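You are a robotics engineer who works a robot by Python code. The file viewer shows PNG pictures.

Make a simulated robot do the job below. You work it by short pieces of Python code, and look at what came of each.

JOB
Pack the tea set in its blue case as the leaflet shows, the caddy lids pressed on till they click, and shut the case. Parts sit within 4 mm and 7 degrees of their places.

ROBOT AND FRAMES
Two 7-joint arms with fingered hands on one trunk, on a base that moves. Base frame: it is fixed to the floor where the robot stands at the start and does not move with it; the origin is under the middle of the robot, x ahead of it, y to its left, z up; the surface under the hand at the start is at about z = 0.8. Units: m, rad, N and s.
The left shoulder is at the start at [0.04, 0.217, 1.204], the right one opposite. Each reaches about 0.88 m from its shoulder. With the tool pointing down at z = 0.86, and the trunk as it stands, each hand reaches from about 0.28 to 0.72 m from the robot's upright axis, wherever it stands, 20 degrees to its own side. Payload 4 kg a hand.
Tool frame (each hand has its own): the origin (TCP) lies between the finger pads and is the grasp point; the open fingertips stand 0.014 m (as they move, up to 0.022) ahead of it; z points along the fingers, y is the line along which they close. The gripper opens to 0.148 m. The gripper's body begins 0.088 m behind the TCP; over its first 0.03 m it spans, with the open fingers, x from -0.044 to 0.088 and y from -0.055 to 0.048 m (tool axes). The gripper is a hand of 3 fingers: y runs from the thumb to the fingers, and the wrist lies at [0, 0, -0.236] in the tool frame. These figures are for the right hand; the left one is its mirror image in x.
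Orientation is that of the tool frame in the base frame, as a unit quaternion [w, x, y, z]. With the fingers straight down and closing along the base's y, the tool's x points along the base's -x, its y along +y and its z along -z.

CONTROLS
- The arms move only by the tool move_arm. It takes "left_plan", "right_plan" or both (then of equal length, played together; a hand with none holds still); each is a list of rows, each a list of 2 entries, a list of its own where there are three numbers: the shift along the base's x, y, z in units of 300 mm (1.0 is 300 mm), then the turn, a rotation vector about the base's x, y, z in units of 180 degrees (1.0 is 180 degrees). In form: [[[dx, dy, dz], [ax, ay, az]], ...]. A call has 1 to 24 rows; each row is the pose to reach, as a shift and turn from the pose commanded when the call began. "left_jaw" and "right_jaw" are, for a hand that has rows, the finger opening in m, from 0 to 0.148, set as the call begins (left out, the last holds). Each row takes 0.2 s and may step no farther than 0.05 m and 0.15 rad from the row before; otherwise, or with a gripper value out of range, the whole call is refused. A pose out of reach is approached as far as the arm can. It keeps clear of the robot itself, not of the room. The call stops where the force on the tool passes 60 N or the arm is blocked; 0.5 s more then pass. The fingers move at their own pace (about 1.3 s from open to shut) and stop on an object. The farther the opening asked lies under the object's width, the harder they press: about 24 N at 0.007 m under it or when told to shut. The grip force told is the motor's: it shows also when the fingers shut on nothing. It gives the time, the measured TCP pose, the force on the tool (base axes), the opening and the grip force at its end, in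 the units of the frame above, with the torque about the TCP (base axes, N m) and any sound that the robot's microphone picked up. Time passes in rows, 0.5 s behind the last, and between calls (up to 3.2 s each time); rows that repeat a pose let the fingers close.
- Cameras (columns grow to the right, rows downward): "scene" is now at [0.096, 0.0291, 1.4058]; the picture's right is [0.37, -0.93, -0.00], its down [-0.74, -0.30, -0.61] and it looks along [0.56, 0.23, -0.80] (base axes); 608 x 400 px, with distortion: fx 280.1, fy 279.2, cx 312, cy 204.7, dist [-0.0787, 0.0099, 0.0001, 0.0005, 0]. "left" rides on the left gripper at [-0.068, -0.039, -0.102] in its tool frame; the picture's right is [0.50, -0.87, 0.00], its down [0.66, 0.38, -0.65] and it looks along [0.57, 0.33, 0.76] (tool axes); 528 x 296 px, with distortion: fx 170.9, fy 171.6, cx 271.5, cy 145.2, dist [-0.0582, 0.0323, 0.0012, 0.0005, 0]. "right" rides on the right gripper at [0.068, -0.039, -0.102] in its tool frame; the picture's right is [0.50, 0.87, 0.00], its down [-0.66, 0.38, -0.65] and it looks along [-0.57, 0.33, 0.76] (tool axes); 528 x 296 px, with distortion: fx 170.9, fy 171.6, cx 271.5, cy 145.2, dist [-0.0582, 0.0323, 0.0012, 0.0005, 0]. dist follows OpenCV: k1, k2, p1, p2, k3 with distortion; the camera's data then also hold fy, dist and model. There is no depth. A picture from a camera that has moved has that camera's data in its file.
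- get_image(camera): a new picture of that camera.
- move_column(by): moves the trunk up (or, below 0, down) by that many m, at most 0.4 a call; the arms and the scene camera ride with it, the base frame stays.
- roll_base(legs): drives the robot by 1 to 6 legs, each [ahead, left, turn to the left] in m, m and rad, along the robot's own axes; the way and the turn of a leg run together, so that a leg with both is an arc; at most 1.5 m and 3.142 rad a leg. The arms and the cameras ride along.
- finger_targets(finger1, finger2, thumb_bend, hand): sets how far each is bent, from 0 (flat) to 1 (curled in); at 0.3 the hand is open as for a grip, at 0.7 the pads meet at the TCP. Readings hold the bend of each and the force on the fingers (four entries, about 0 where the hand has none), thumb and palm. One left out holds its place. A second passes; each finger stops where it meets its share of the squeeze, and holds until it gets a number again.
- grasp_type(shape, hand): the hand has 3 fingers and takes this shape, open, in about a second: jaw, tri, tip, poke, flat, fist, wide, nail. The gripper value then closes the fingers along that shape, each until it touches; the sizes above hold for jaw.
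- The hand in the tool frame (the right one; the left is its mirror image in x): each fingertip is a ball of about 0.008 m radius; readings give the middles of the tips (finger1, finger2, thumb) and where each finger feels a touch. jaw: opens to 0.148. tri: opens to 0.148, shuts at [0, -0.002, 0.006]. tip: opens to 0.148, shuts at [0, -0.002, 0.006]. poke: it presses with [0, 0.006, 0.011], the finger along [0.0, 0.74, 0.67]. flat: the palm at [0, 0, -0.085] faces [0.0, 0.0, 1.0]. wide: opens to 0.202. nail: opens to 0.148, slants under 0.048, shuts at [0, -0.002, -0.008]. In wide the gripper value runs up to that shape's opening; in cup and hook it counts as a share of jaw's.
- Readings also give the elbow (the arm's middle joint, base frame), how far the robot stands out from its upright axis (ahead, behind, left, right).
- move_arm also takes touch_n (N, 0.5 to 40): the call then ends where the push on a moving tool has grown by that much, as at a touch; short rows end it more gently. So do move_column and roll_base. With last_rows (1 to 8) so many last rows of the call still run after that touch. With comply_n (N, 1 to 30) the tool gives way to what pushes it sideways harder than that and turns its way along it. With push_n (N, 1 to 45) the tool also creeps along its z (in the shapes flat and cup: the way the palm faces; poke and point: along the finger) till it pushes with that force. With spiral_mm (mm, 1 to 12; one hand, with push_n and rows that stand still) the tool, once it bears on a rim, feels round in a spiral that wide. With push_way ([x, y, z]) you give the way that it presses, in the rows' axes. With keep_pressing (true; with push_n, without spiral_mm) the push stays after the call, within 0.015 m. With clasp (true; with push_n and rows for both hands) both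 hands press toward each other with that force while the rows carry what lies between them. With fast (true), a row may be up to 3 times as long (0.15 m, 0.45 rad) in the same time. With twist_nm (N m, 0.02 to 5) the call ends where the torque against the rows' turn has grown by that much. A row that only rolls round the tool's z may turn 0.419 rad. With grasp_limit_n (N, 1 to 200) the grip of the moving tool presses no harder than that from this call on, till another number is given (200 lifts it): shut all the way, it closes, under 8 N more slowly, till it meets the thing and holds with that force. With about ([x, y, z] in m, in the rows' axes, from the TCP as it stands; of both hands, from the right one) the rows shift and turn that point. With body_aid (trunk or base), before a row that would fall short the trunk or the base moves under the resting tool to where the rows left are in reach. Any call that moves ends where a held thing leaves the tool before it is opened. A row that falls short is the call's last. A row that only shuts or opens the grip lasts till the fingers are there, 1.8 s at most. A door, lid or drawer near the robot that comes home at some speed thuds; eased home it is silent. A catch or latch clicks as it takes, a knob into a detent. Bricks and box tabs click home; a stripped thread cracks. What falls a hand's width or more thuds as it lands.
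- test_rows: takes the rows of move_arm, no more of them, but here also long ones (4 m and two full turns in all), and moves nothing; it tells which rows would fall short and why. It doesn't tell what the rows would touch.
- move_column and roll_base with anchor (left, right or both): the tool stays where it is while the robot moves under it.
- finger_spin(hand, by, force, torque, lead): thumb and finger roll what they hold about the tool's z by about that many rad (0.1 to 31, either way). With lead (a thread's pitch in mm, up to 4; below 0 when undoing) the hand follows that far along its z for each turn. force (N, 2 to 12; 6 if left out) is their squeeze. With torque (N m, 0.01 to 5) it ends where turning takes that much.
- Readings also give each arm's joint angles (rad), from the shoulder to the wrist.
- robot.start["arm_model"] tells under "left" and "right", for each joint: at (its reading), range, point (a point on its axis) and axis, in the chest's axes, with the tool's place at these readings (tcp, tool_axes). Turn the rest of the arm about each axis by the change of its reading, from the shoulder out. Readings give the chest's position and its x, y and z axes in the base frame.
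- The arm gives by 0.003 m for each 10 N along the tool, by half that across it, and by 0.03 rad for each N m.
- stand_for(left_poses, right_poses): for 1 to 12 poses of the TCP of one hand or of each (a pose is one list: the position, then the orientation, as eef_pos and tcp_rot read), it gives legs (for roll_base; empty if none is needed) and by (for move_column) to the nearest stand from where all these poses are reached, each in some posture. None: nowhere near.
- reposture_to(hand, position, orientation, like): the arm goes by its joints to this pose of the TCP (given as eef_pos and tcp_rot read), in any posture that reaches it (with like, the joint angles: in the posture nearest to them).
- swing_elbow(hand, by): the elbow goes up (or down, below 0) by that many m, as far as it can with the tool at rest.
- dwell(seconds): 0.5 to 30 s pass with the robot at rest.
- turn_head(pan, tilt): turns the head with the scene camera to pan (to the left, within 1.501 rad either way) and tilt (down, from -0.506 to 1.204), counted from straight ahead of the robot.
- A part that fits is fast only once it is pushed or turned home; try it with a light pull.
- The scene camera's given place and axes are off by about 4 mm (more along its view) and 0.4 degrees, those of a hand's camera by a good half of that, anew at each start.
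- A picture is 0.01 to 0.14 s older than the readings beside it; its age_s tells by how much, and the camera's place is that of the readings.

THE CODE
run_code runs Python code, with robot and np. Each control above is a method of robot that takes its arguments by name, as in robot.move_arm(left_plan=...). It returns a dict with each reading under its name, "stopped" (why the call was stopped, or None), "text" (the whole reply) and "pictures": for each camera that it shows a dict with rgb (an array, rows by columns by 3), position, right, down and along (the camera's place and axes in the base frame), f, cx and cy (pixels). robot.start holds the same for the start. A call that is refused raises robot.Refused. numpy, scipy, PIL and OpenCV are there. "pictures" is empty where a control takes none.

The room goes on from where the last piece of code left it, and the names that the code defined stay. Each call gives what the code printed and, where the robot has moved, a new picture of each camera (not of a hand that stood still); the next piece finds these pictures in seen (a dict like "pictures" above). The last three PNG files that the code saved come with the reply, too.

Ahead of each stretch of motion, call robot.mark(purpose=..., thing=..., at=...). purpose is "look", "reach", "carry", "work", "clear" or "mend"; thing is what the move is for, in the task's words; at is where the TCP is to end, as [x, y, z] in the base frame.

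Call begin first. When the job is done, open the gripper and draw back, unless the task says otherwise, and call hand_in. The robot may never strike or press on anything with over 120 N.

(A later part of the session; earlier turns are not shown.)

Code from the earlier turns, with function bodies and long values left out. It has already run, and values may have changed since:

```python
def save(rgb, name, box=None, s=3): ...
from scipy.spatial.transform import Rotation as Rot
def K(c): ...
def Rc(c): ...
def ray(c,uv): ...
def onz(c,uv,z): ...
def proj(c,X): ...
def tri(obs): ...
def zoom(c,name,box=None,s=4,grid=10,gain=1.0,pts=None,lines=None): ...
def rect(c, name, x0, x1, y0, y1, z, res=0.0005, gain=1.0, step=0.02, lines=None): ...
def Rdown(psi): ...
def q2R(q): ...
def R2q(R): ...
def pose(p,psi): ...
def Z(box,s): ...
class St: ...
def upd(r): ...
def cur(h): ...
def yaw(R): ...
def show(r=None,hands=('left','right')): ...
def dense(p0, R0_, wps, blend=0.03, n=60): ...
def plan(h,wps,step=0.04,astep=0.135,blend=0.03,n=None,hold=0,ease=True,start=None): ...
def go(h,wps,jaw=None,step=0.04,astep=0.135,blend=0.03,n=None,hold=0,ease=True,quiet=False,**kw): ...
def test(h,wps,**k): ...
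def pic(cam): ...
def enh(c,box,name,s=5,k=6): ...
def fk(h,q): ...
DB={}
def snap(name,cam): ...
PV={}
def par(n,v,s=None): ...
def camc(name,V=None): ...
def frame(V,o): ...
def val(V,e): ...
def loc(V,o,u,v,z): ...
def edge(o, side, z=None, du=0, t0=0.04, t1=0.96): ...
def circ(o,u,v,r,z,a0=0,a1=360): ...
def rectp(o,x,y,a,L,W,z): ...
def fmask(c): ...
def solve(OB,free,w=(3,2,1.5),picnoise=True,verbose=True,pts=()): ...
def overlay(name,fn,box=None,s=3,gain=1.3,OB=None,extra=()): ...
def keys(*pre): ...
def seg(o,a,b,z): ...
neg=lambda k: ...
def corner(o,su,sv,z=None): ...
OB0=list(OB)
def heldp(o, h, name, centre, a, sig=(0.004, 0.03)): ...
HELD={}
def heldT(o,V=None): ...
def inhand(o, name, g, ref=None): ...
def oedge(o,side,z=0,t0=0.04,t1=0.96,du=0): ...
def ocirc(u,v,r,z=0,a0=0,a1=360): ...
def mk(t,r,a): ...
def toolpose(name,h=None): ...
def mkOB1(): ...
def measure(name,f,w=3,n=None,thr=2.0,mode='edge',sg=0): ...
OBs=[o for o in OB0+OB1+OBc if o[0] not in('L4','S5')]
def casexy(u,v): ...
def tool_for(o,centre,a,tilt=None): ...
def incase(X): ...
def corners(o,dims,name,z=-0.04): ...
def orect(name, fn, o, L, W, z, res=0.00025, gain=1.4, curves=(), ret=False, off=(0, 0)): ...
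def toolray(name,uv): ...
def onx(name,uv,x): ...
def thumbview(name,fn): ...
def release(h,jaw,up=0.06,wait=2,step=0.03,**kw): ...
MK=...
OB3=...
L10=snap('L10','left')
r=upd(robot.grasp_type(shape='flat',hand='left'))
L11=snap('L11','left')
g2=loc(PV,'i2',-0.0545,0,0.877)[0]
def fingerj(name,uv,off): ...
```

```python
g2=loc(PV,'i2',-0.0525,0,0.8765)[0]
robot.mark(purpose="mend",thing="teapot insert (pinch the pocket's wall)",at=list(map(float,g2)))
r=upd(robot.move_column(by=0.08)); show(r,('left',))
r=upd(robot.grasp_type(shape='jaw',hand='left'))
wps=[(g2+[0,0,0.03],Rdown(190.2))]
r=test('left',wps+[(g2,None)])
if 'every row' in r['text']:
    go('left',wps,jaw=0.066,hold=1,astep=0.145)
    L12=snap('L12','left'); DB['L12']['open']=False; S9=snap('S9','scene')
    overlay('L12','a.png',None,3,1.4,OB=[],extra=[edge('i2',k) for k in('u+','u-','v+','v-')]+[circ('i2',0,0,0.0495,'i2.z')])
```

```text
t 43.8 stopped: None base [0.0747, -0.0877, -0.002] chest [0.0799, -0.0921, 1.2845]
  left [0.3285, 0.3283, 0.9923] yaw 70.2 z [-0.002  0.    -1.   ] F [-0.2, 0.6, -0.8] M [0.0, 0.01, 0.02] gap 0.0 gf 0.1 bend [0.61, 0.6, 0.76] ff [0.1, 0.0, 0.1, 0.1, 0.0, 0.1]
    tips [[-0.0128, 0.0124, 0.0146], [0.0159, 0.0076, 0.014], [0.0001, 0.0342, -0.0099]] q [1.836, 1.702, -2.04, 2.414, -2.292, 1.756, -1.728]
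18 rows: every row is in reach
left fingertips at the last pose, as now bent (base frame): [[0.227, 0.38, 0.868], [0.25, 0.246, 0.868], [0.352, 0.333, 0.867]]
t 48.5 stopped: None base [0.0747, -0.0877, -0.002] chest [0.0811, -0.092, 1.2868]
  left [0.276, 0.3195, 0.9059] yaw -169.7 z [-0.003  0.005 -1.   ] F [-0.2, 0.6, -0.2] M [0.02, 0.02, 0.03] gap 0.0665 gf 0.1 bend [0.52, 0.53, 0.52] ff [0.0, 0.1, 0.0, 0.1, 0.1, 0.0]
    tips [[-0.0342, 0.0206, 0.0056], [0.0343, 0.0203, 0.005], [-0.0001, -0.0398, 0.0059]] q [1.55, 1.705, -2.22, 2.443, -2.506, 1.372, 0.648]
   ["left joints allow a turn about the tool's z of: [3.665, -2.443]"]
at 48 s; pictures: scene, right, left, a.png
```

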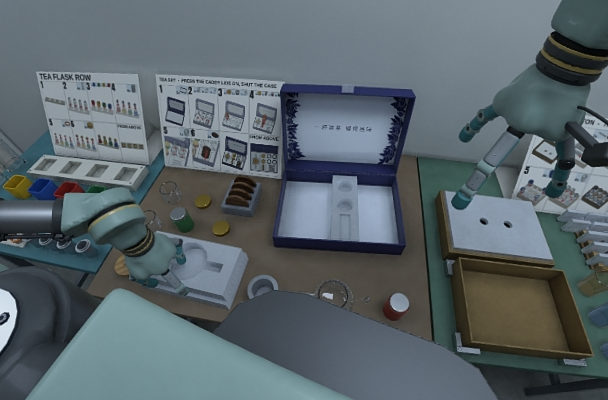

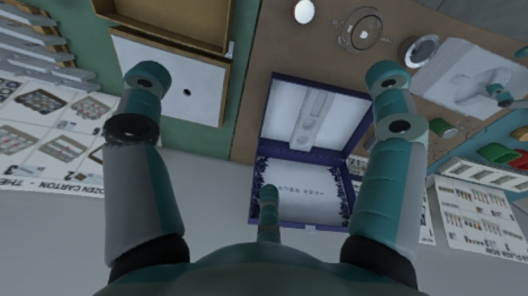

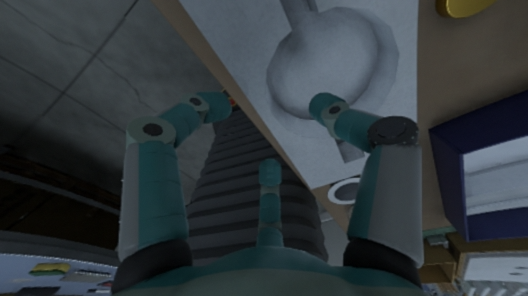

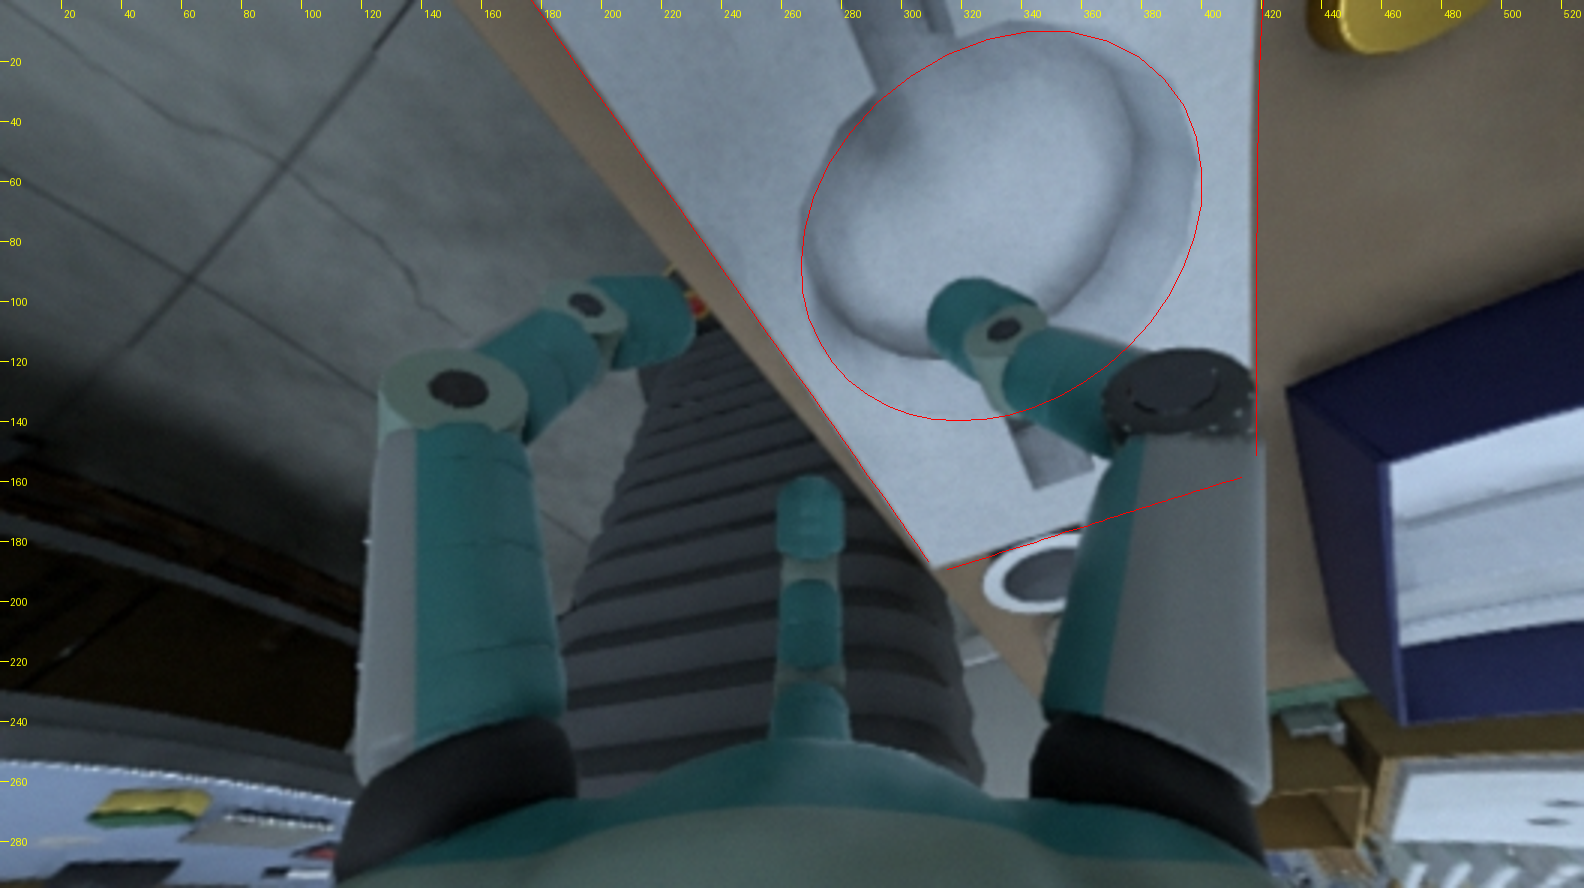

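```python
go('left',[(g2+[-0.0002,0.001,0],Rdown(190.2))],step=0.02)
r=go('left',[(None,None)],jaw=0.0,n=1,grasp_limit_n=16)
L13=snap('L13','left'); DB['L13']['open']=False
robot.mark(purpose="carry",thing="teapot insert into the case",at=[0.63,0.10,0.84])
p,R=cur('left')
go('left',[(p+[0.002,0,0.025],None)],step=0.012,hold=1)
L14=snap('L14','left'); DB['L14']['open']=False; S10=snap('S10','scene'); R5=snap('R5','right')
zoom(L13,'a.png',None,3,20,1.3); zoom(L14,'b.png',None,3,20,1.3); zoom(S10,'c.png',(100,190,290,330),7,10,1.4)
```

```text
t 49.4 stopped: None base [0.0747, -0.0877, -0.002] chest [0.0812, -0.0919, 1.2866]
  left [0.2769, 0.3189, 0.8777] yaw -170.2 z [-0.002 -0.006 -1.   ] F [0.3, -0.6, -0.5] M [0.02, 0.01, 0.01] gap 0.0666 gf 0.2 bend [0.52, 0.53, 0.52] ff [0.1, 0.1, 0.0, 0.0, 0.0, 0.0]
    tips [[-0.0342, 0.0206, 0.0056], [0.0343, 0.0203, 0.005], [-0.0001, -0.0398, 0.0059]] q [1.501, 1.644, -2.293, 2.381, -2.541, 1.232, 0.738]
   ["left joints allow a turn about the tool's z of: [3.665, -2.269]"]
t 52.3 stopped: None base [0.0747, -0.0877, -0.002] chest [0.0811, -0.092, 1.2866]
  left [0.2769, 0.3189, 0.8778] yaw -170.2 z [-0.002 -0.006 -1.   ] F [0.0, -0.5, -0.1] M [-0.02, 0.0, -0.03] gap 0.0102 gf 15.6 bend [0.7, 0.69, 0.66] ff [5.3, 3.1, 0.0, 0.0, 6.9, 0.0]
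    tips [[-0.006, 0.0059, 0.0058], [0.0084, 0.0057, 0.0041], [0.0, -0.0157, 0.0054]] q [1.501, 1.644, -2.293, 2.381, -2.539, 1.232, 0.738]
   ['left_mean force: [-0.11, 0.01, 0.11]', 'left_touch: [[-0.0043, 0.001, 0.0064], [0.0077, 0.0006, 0.0054], [-0.0017, -0.0104, 0.0059]]', 'right_mean force: [0.02, -0.03, 0.19]', "left joints allow a turn about the tool's z of: [3.665, -2.269]"]
t 53.4 stopped: None base [0.0747, -0.0877, -0.002] chest [0.0811, -0.092, 1.2866]
  left [0.2796, 0.3202, 0.9029] yaw -170.2 z [-0.002 -0.006 -1.   ] F [0.6, 1.3, -0.5] M [0.01, 0.01, -0.01] gap 0.0105 gf 15.5 bend [0.71, 0.71, 0.66] ff [17.5, 0.0, 0.0, 0.1, 17.1, 0.1]
    tips [[-0.0035, 0.006, 0.0044], [0.0072, 0.0046, 0.0027], [0.0, -0.0157, 0.0054]] q [1.525, 1.691, -2.21, 2.424, -2.492, 1.337, 0.649]
   ['left_touch: [[-0.0022, 0.0022, 0.0055], -, [-0.0007, -0.0107, 0.007]]', "left joints allow a turn about the tool's z of: [3.665, -2.443]"]
at 53 s; pictures: scene, left, a.png, b.png, c.png
```

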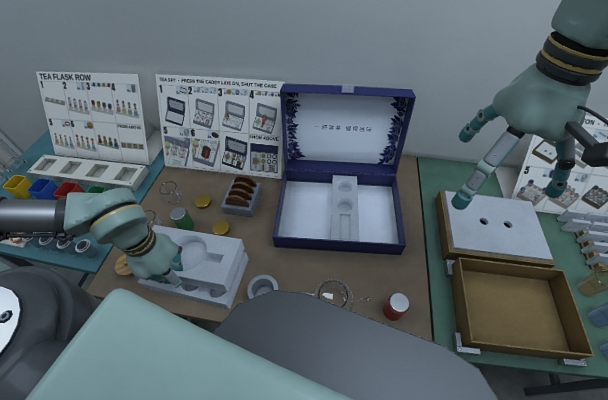

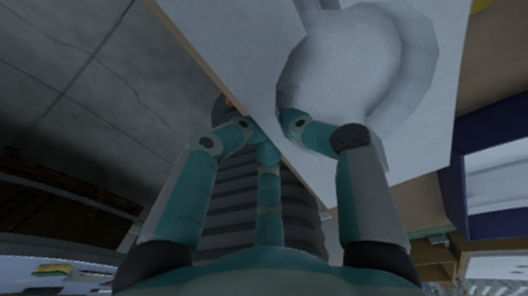

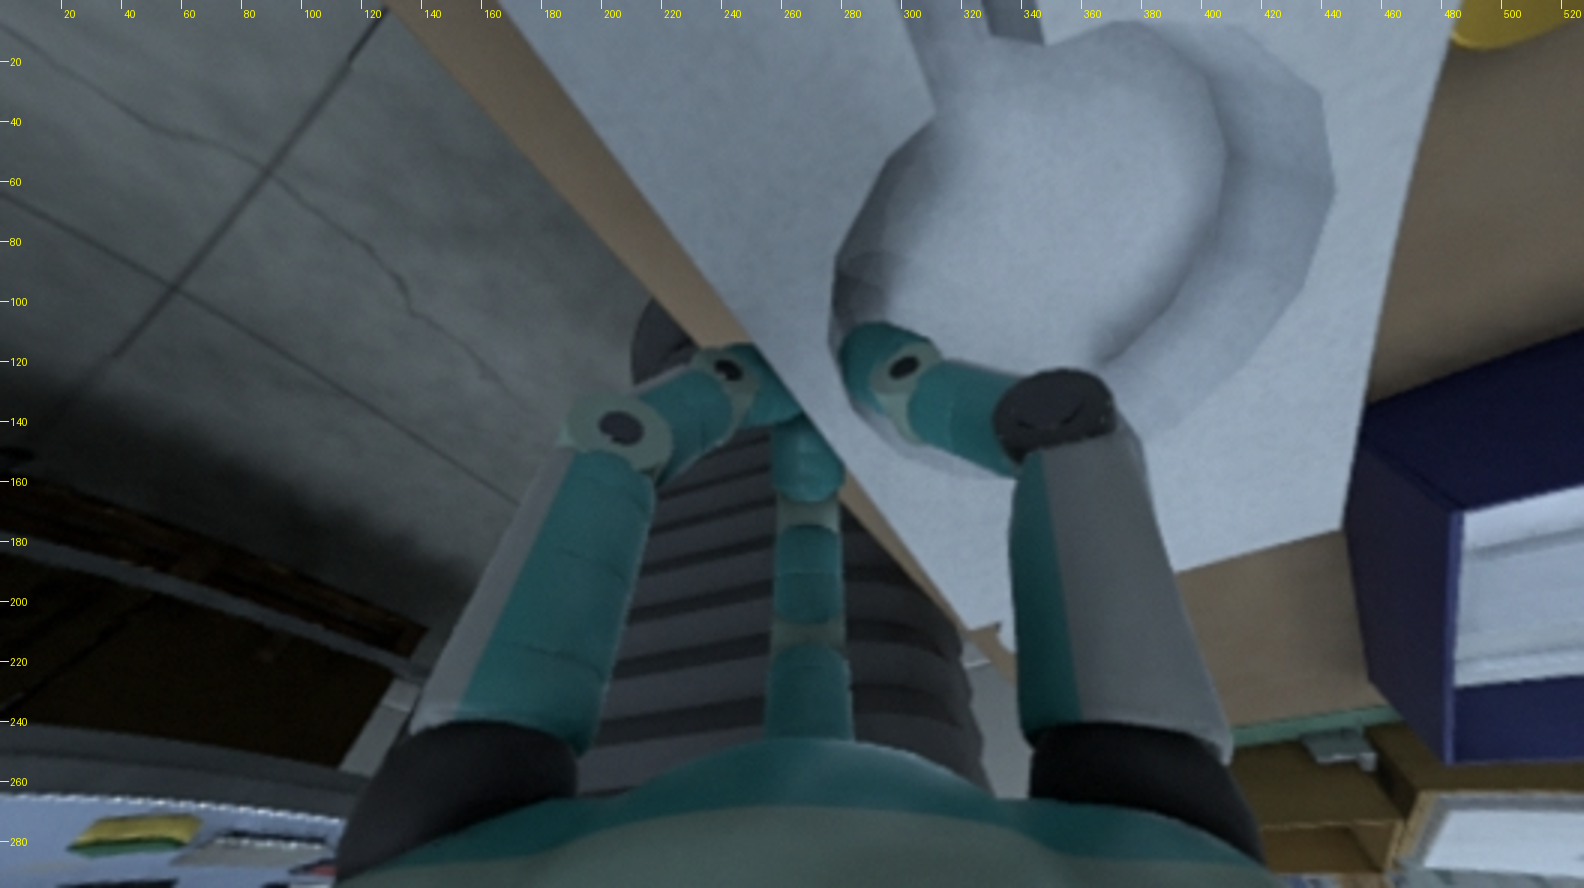

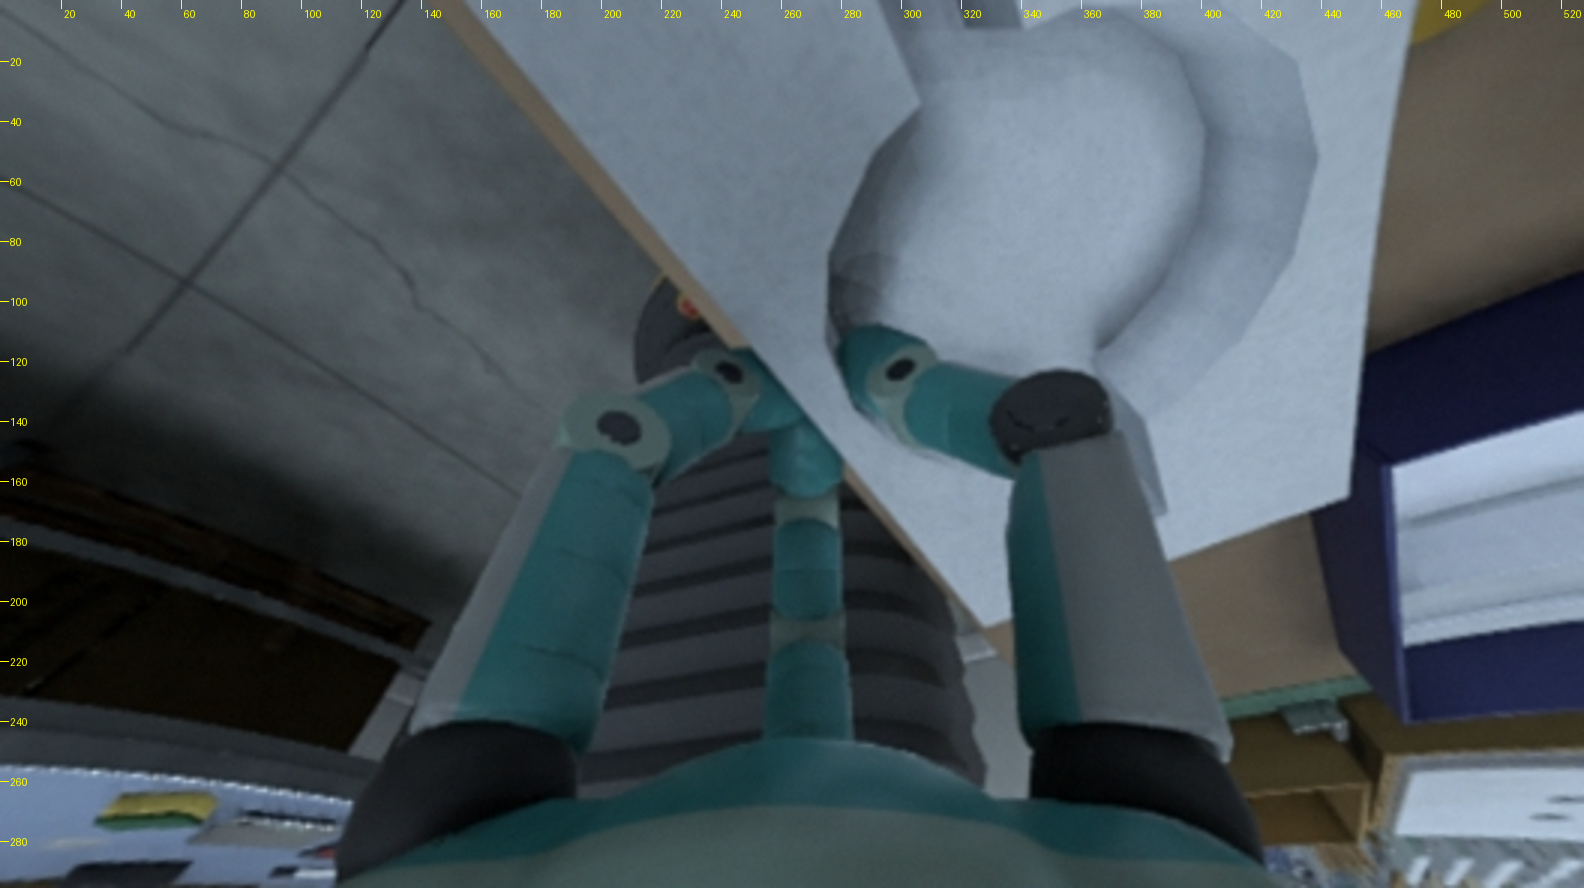

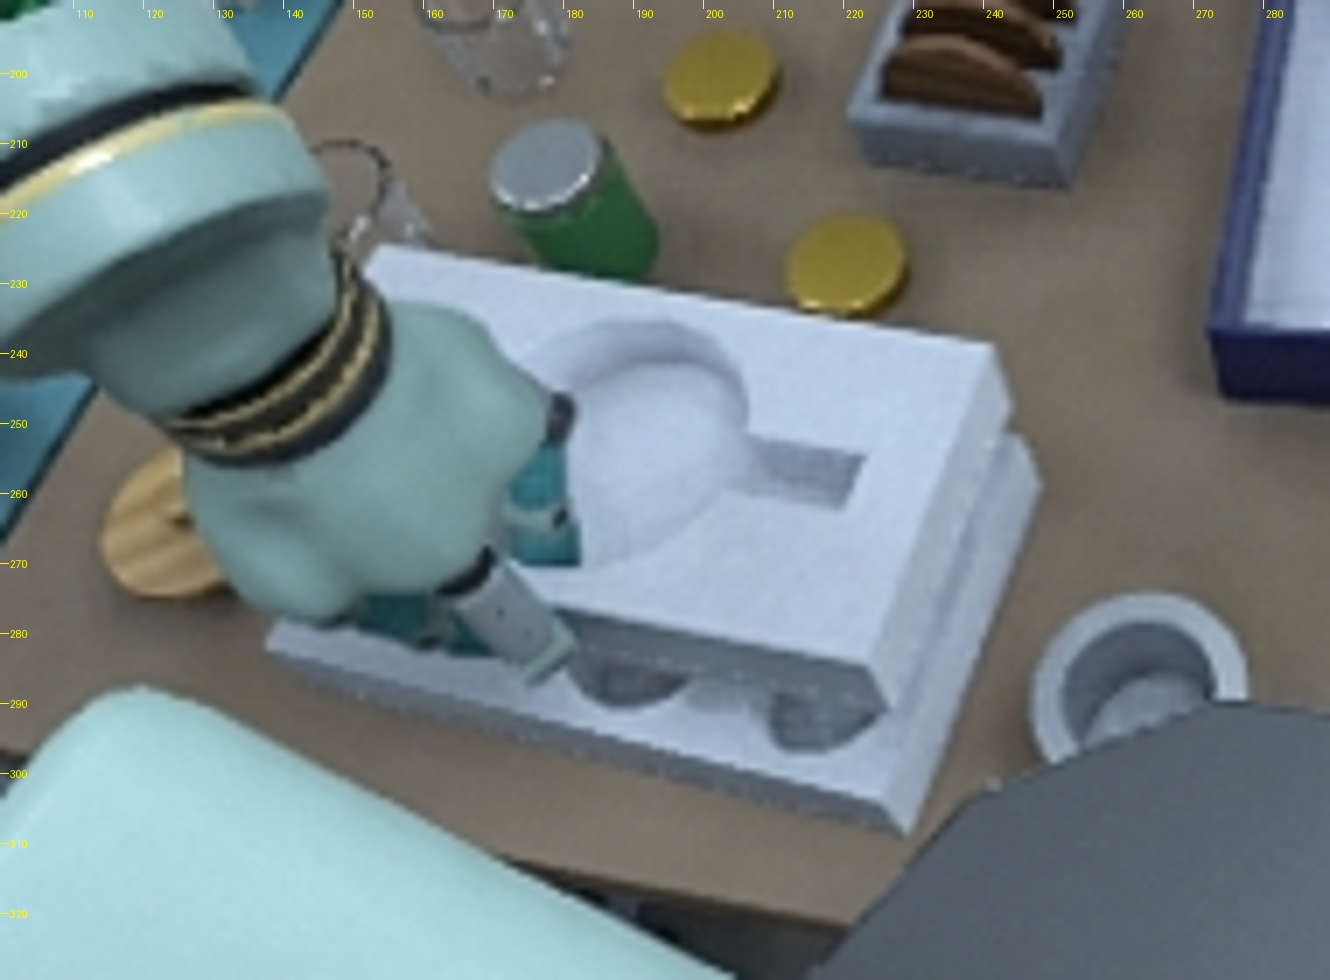

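```python
MK['r10']=[(135,296),(135,240),(183,135),(228,108),(255,108),(275,135),(272,105),(315,104),(335,120),(375,118),(415,250),(422,296)]
for nme in('L13','L14'): DB[nme]['masks']=[MK['r10']]
par('i2.W',0.2375,0.0005);par('i2.L',0.1209,0.0003);par('i2.pr',0.0492,0.0005)
def backp(name,uv,z): return onz(camc(name),uv,z)
def heldpt(o,name,q,ref=None):
    f=inhand(o,name,lambda V,t:np.array([[val(V,x) for x in q]]),ref); return lambda V:f(V,None)
heldp('h2','left','L13',[0.3286,0.3295,0.8815],np.radians(10.2),sig=(0.006,0.08))
zS=Z((100,190),7);z3=Z((0,0),3)
hl,hw=0.1209/2,0.2375/2
PT2=[('L14',heldpt('h2','L14',(-hl,-hw,0)),np.array(z3(985,628)),0.5),('L14',heldpt('h2','L14',(hl,-hw,0)),np.array(z3(1350,496)),0.5),('L14',heldpt('h2','L14',(-0.0095,0.048,0)),np.array(z3(921,102)),1.5),
 ('S10',heldpt('h2','S10',(hl,-hw,0),'L14'),np.array(zS(992,346)),0.7),('S10',heldpt('h2','S10',(-hl,-hw,0),'L14'),np.array(zS(866,664)),0.7),('S10',heldpt('h2','S10',(hl,hw,0),'L14'),np.array(zS(378,245)),0.7)]
OB4=[('L14',inhand('h2','L14',g)) for g in(oedge('i2','u+'),oedge('i2','u-'),oedge('i2','v-',t0=0.45))]+[('S10',inhand('h2','S10',g,'L14')) for g in(oedge('i2','u+'),oedge('i2','u-',t1=0.45),oedge('i2','v-'))]+[('S10',edge('i3','u-')),('S10',edge('case','u-',z=0.8))]
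solve(OB4[-2:],keys('h2'),w=(2,),pts=PT2)
solve(OB4,keys('h2'),w=(3,2,1.5),pts=PT2)
def objpose(o,name):
    p,R=toolpose(name);t,Ro=heldT(o);M=R@Ro;print(o,'centre',p+R@t,'rpy',Rot.from_matrix(M).as_euler('ZYX',degrees=True));return p+R@t,M
objpose('h2','L14')
overlay('L14','a.png',None,3,1.4); zoom(L14,'b.png',(0,240,140,296),10,10,1.6)
```

```text
median |res| px by picture: {'S10': 0.14}
h2.p0=-0.6(0.6)  h2.r0=0.06(0.59)  h2.p1=-60.5(0.5)  h2.r1=3.67(0.35)  h2.p2=-1.2(1.3)  h2.r2=2.28(0.20)
median |res| px by picture: {'L14': 0.05, 'S10': 0.1}
h2.p0=-0.2(0.4)  h2.r0=-0.03(0.08)  h2.p1=-60.4(0.1)  h2.r1=3.76(0.20)  h2.p2=-0.9(0.1)  h2.r2=2.23(0.06)
h2 centre [0.3392 0.3297 0.903 ] rpy [12.4323  3.8275  0.0858]
at 53 s; pictures: a.png, b.png
```

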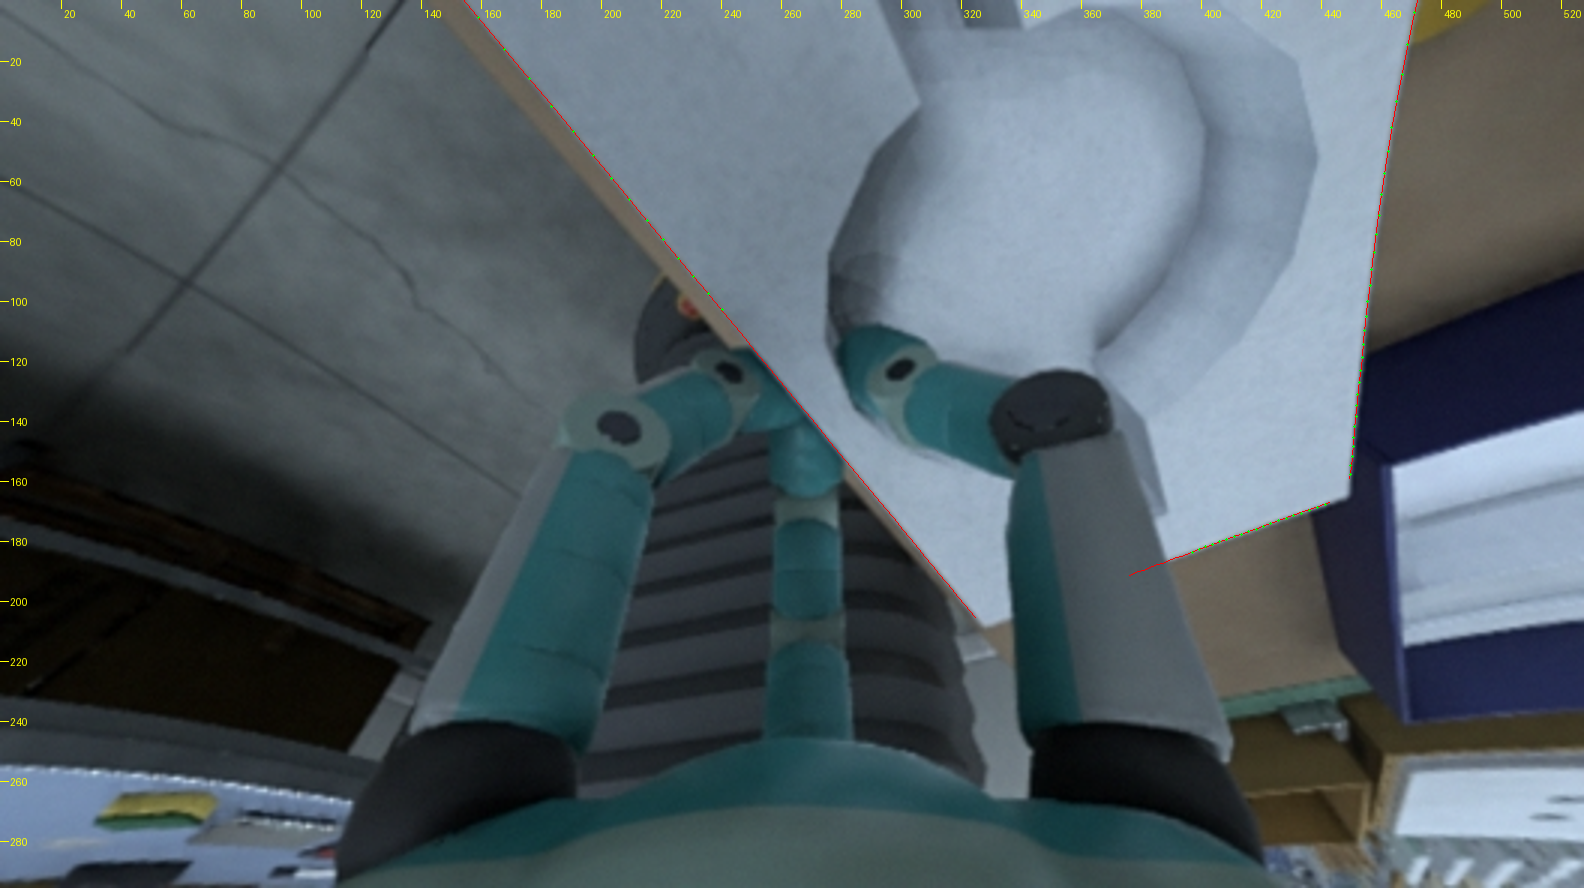

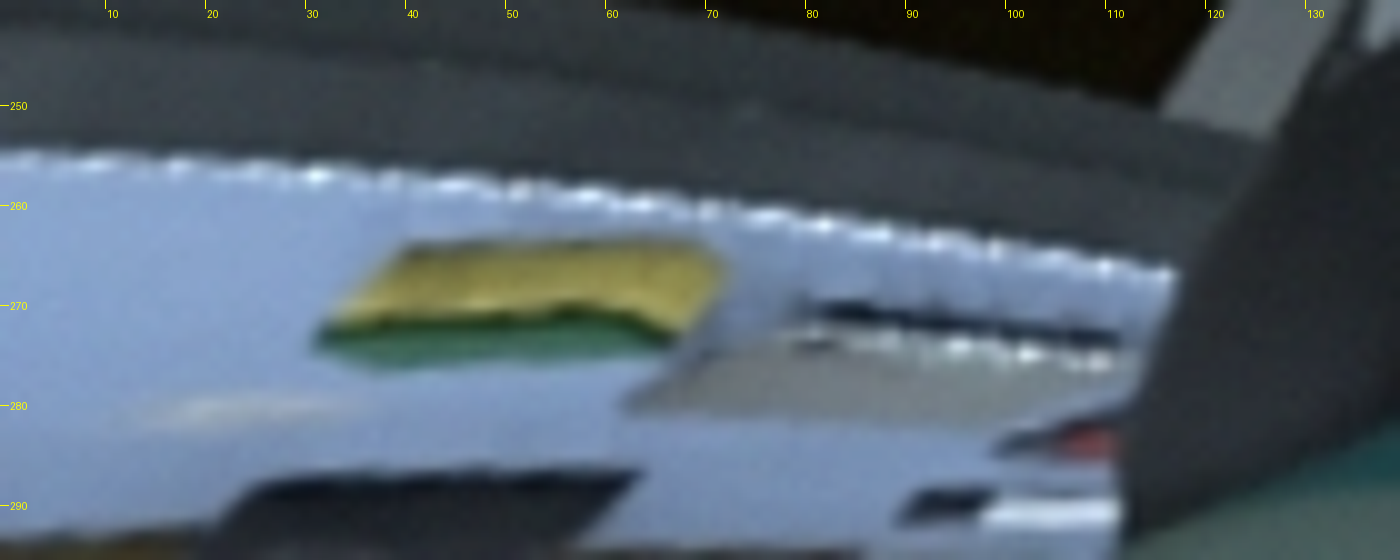

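```python
ca=PV['case.a']
w0=tool_for('h2',[0.355,0.335,0.94],np.radians(14))
w1=tool_for('h2',[0.43,0.28,0.958],np.radians(40))
w2=tool_for('h2',[*casexy(-0.02,0.105),0.95],ca+np.pi/2)
w3=tool_for('h2',[*casexy(0,0.107),0.908],ca+np.pi/2)
wps=[w0,w1,w2,w3]
r=test('left',wps+[(w3[0]-[0,0,0.065],None)],astep=0.12,step=0.035)
if 'every row' in r['text']:
    go('left',wps,step=0.03,astep=0.11,blend=0.02,hold=1)
    L15=snap('L15','left'); DB['L15']['open']=False; DB['L15']['masks']=[MK['r10']]; S11=snap('S11','scene'); R6=snap('R6','right')
    zoom(L15,'a.png',None,3,20,1.3); zoom(S11,'b.png',(240,130,420,270),7,10,1.4); zoom(R6,'c.png',(240,50,400,190),8,10,1.4)
```

```text
19 rows: every row is in reach
left fingertips at the last pose, as now bent (base frame): [[0.631, 0.087, 0.832], [0.641, 0.09, 0.834], [0.629, 0.108, 0.832]]
t 58.2 stopped: None base [0.0747, -0.0877, -0.002] chest [0.0827, -0.0934, 1.287]
  left [0.6331, 0.0929, 0.9024] yaw -74.7 z [-0.012  0.073 -0.997] F [0.3, -0.4, 0.0] M [-0.02, -0.04, -0.01] gap 0.0098 gf 16.4 bend [0.71, 0.71, 0.66] ff [0.0, 0.0, 0.0, 0.1, 15.9, 0.0]
    tips [[-0.0035, 0.006, 0.0044], [0.006, 0.005, 0.0028], [0.0, -0.0157, 0.0054]] q [1.354, 0.496, -1.679, 1.384, -2.265, 1.669, 2.258]
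   ['left_touch: [-, -, [-0.0011, -0.0119, 0.0064]]', "left joints allow a turn about the tool's z of: [5.411, -1.047]"]
at 58 s; pictures: scene, left, a.png, b.png, c.png
```

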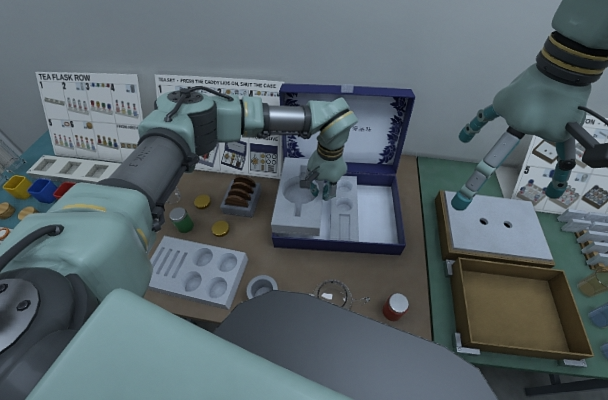

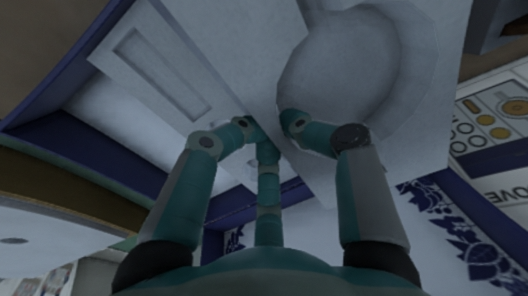

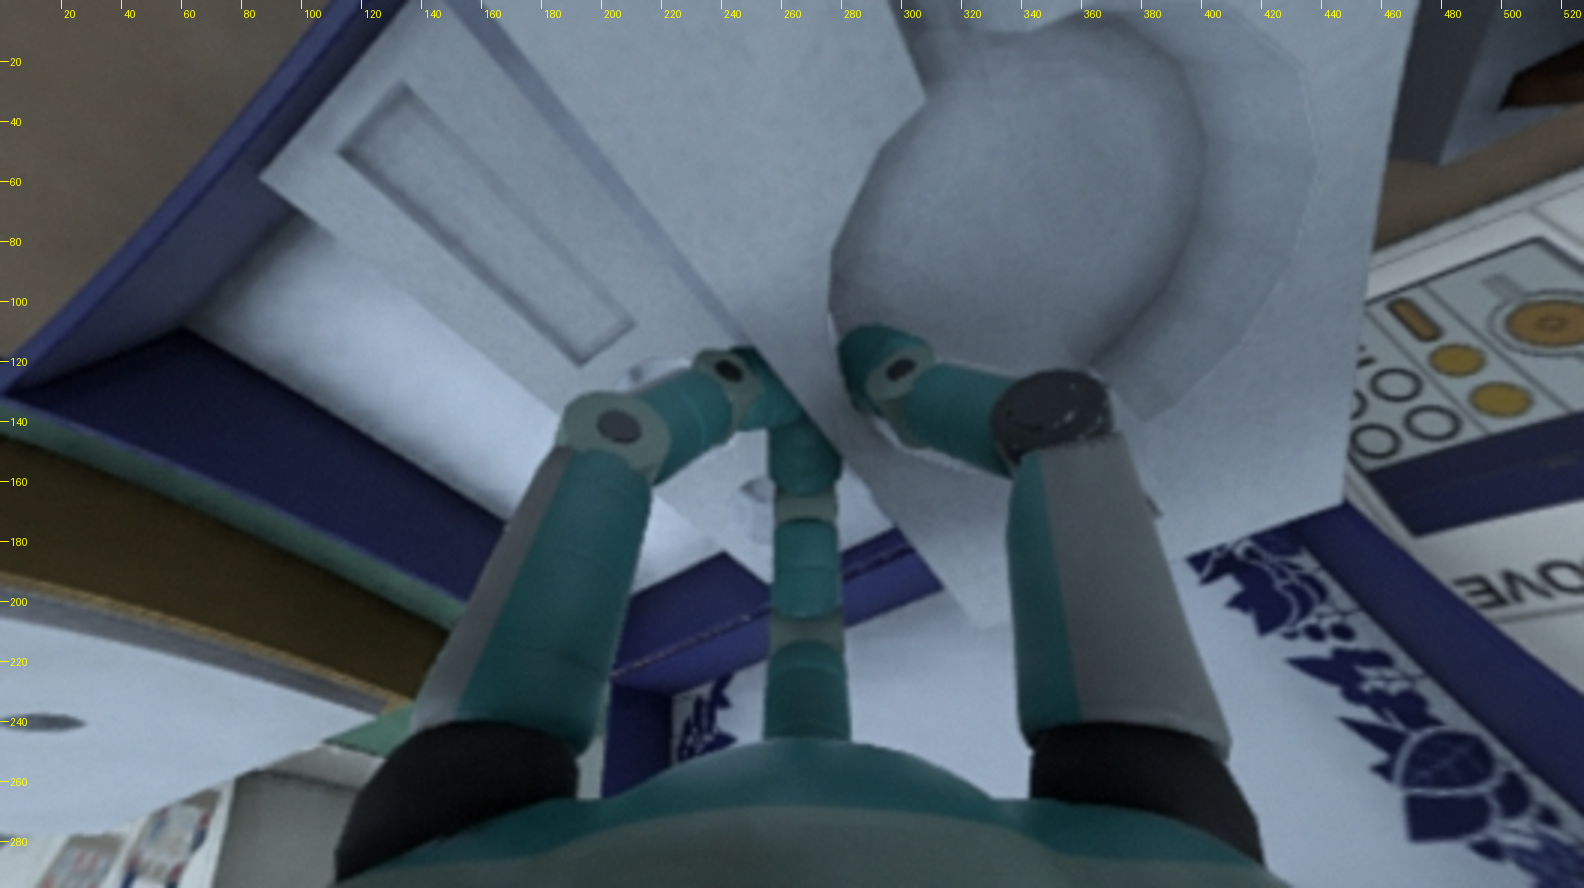

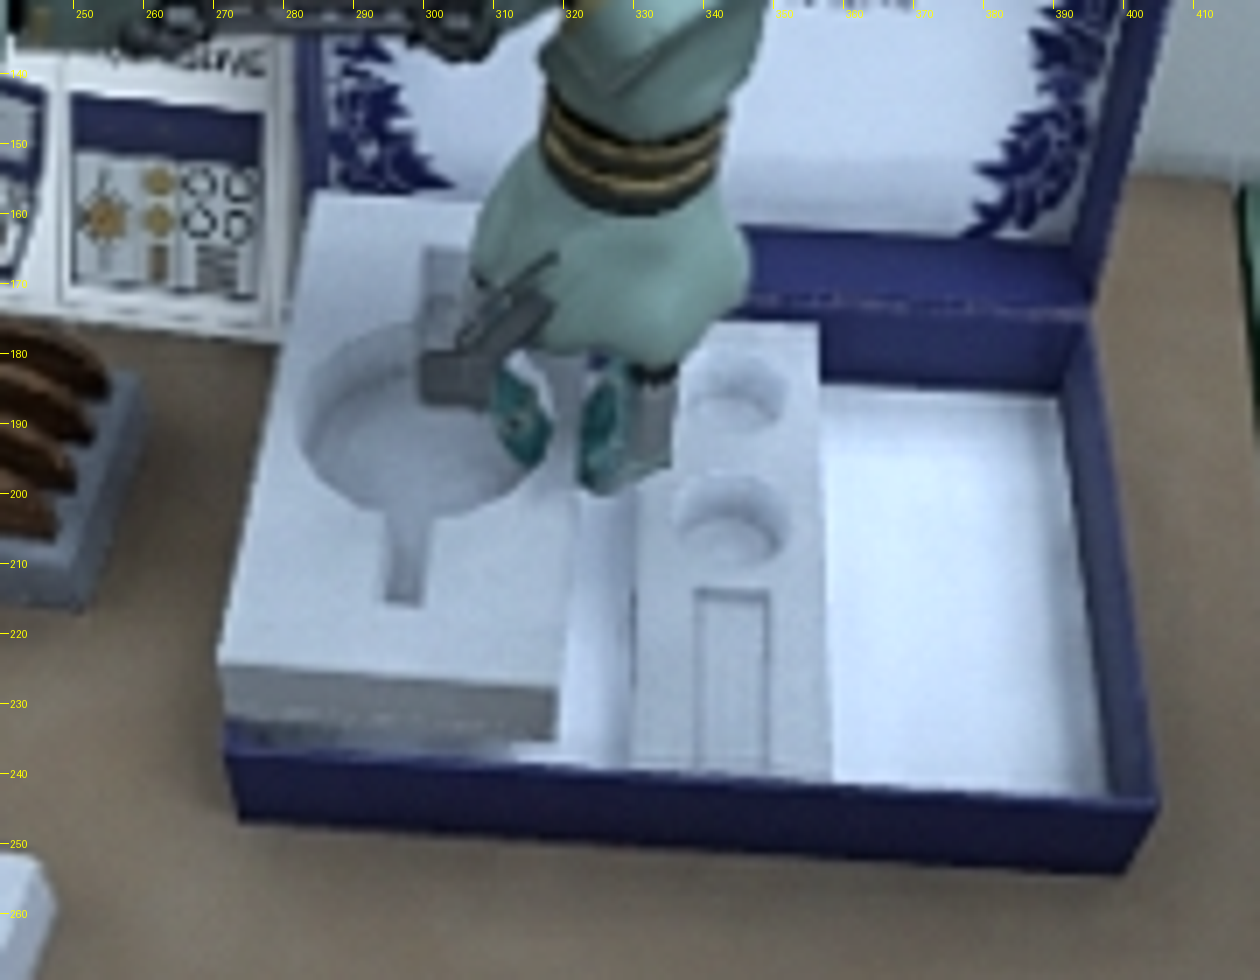

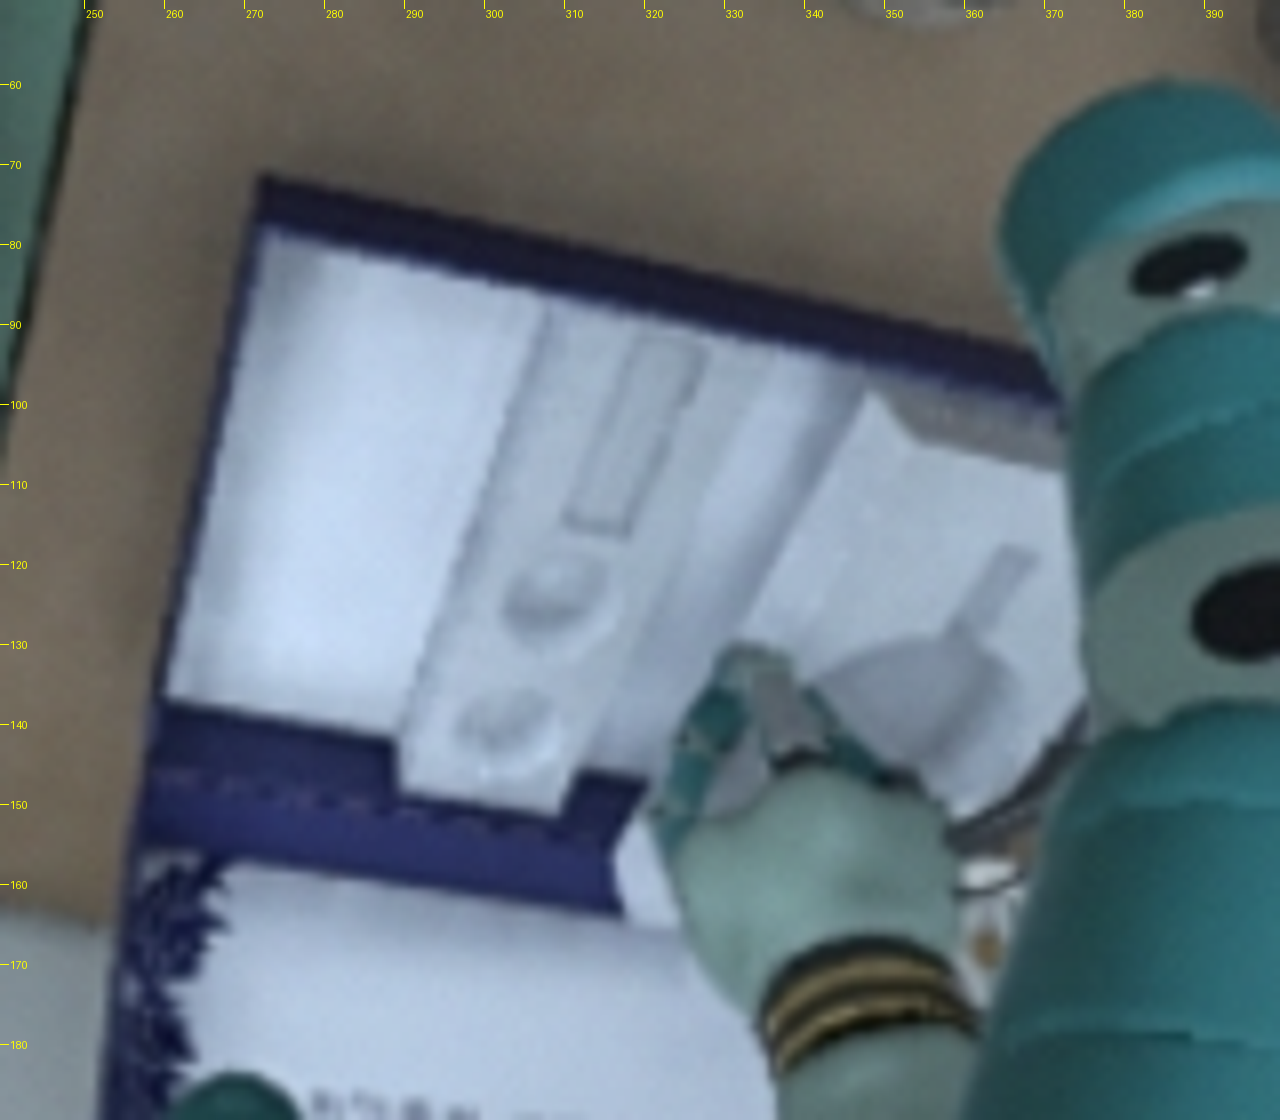

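```python
par('case.t',0.003,0.0003);par('case.ft',0.004,0.002);par('case.fz',0.803,0.001)
F=dict(z='case.fz',du='case.ft')
def caseobs(s,spec):
    out=[]
    for kind,side,t0,t1 in spec:
        if kind=='f': out.append((s,edge('case',side,t0=t0,t1=t1,**F)))
        if kind=='o': out.append((s,edge('case',side,t0=t0,t1=t1)))
        if kind=='i': out.append((s,edge('case',side,t0=t0,t1=t1,du='case.t')))
        if kind=='b': out.append((s,edge('case',side,t0=t0,t1=t1,z='case.bz')))
    return out
par('case.bz',0.8,0.001)
CO=[]
for s in('L6','L8'): CO+=caseobs(s,[('f','u+',.74,.96),('f','v+',.72,.96),('f','v+',.04,.35),('f','v-',.04,.6),('f','u-',.8,.96),('f','u-',.02,.12),('o','v+',.68,.96),('o','v+',.04,.25),('o','v-',.04,.5),('o','u-',.8,.96),('o','u-',.02,.08),('o','u-',.29,.35)])
for s in('S0','S6','S7'): CO+=caseobs(s,[('f','u+',.62,.96),('f','u+',.04,.2),('f','v-',.35,.96),('i','u-',.1,.9),('b','u-',.04,.85),('o','v-',.3,.96),('o','v+',.4,.96)])
for s in('R0','R2','R3'): CO+=caseobs(s,[('f','u+',.04,.35),('i','u-',.1,.75),('b','u-',.04,.75),('f','v+',.45,.8)])
CO1=caseobs('L15',[('o','u-',.04,.6),('f','u-',.04,.22),('f','v-',.04,.45),('o','v-',.04,.45),('f','u+',.04,.1)])+caseobs('S11',[('f','u+',.04,.25),('f','v-',.35,.96),('i','u-',.05,.6),('b','u-',.04,.96),('o','v-',.04,.96)])+caseobs('R6',[('f','u+',.04,.3),('i','u-',.05,.55),('b','u-',.04,.75)])
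xy=casexy(0,-0.016); rectp('j1',xy[0],xy[1],np.degrees(PV['case.a'])+90,0.0748,0.2378,0.8445); par('j1.L',0.0748,0.0002);par('j1.W',0.2378,0.0005)
def slot(o,side):
    P_={'l':(('i1.sw','i1.s0'),('i1.sw','i1.s1')),'r':((neg('i1.sw'),'i1.s0'),(neg('i1.sw'),'i1.s1'))}[side]; return seg(o,*P_,o+'.z')
J1=[('L15',edge('j1','v+',t1=0.8)),('L15',edge('j1','v-',t1=0.3)),('L15',edge('j1','u+',t0=0.62)),('L15',edge('j1','u-',t0=0.9,t1=0.99)),('L15',edge('j1','u-',t0=0.01,t1=0.12)),('L8',edge('j1','v+')),('L8',edge('j1','u+',t0=0.88,t1=0.99)),('L8',edge('j1','u-',t0=0.88,t1=0.99)),('S11',edge('j1','v-',t1=0.6)),('S11',edge('j1','u-')),('R6',edge('j1','v-'))]
HELD['h2b']=HELD['h2']
for i in range(3): par(f'h2b.p{i}',PV[f'h2.p{i}'],0.002); par(f'h2b.r{i}',PV[f'h2.r{i}'],0.02)
OB5=[('L15',inhand('h2b','L15',g)) for g in(oedge('i2','u+',t1=0.6),oedge('i2','u-',t0=0.52),oedge('i2','u-',t1=0.25),oedge('i2','v-',t0=0.5),ocirc(0,0,'i2.pr',0,100,170))]
OB5+=[('S11',inhand('h2b','S11',g,'L15')) for g in(oedge('i2','u+',t0=0.3),oedge('i2','v+'),oedge('i2','v-',t0=0.6),ocirc(0,0,'i2.pr',0,15,70),ocirc(0,0,'i2.pr',0,110,150))]+[('R6',inhand('h2b','R6',oedge('i2','v+',t1=0.55),'L15'))]
GAM=1.5
BASE=[o for o in OB0 if o[0] in('L0','L1','L2','S1')]
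solve(CO+CO1+J1+OB5,keys('case','j1','h2b'),w=(4,2.5,1.5))
print(incase(corners('h2b','i2','L15'))*1000,'inner half',(PV['case.L']/2-PV['case.t'])*1000,(PV['case.W']/2-PV['case.t'])*1000)
print('j1',incase(loc(PV,'j1',np.array([1,1,-1,-1])*PV['j1.L']/2,np.array([1,-1,1,-1])*PV['j1.W']/2,PV['j1.z']))*1000)
objpose('h2b','L15')
overlay('L15','a.png',None,3,1.5); overlay('S11','b.png',(240,130,420,270),7,1.4)
```

```text
median |res| px by picture: {'L15': 0.14, 'L6': 0.15, 'L8': 0.12, 'R0': 0.07, 'R2': 0.07, 'R3': 0.07, 'R6': 0.06, 'S0': 0.16, 'S11': 0.13, 'S6': 0.15, 'S7': 0.14}
case.x=650.8(0.3)  case.y=48.7(0.3)  case.a=17.83(0.03)  case.L=248.9(0.3)  case.W=349.6(0.3)  case.z=851.4(0.3)  case.t=4.7(0.2)  case.fz=805.0(0.3)  case.ft=6.9(0.1)  case.bz=799.1(0.4)  j1.x=655.6(0.3)  j1.y=33.5(0.3)  j1.a=107.97(0.11)  j1.L=74.9(0.1)  j1.W=236.4(0.4)  j1.z=844.0(0.3)  h2b.p0=0.6(0.1)  h2b.r0=-0.31(0.06)  h2b.p1=-60.5(0.1)  h2b.r1=3.47(0.25)  h2b.p2=-0.5(0.2)  h2b.r2=1.28(0.07)
[[-118.4109  171.6548  867.9964]
 [ 119.0488  167.3583  869.0007]
 [-120.5901   50.7896  866.0949]
 [ 116.8696   46.4932  867.0991]] inner half 119.75273264113042 170.08959547291641
j1 [[-118.3924   21.1992  843.9694]
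 [ 118.0564   21.7804  843.9694]
 [-118.2084  -53.6637  843.9694]
 [ 118.2404  -53.0826  843.9694]]
h2b centre [0.6158 0.1503 0.9073] rpy [106.9802  -0.783   -0.3414]
at 58 s; pictures: a.png, b.png
```

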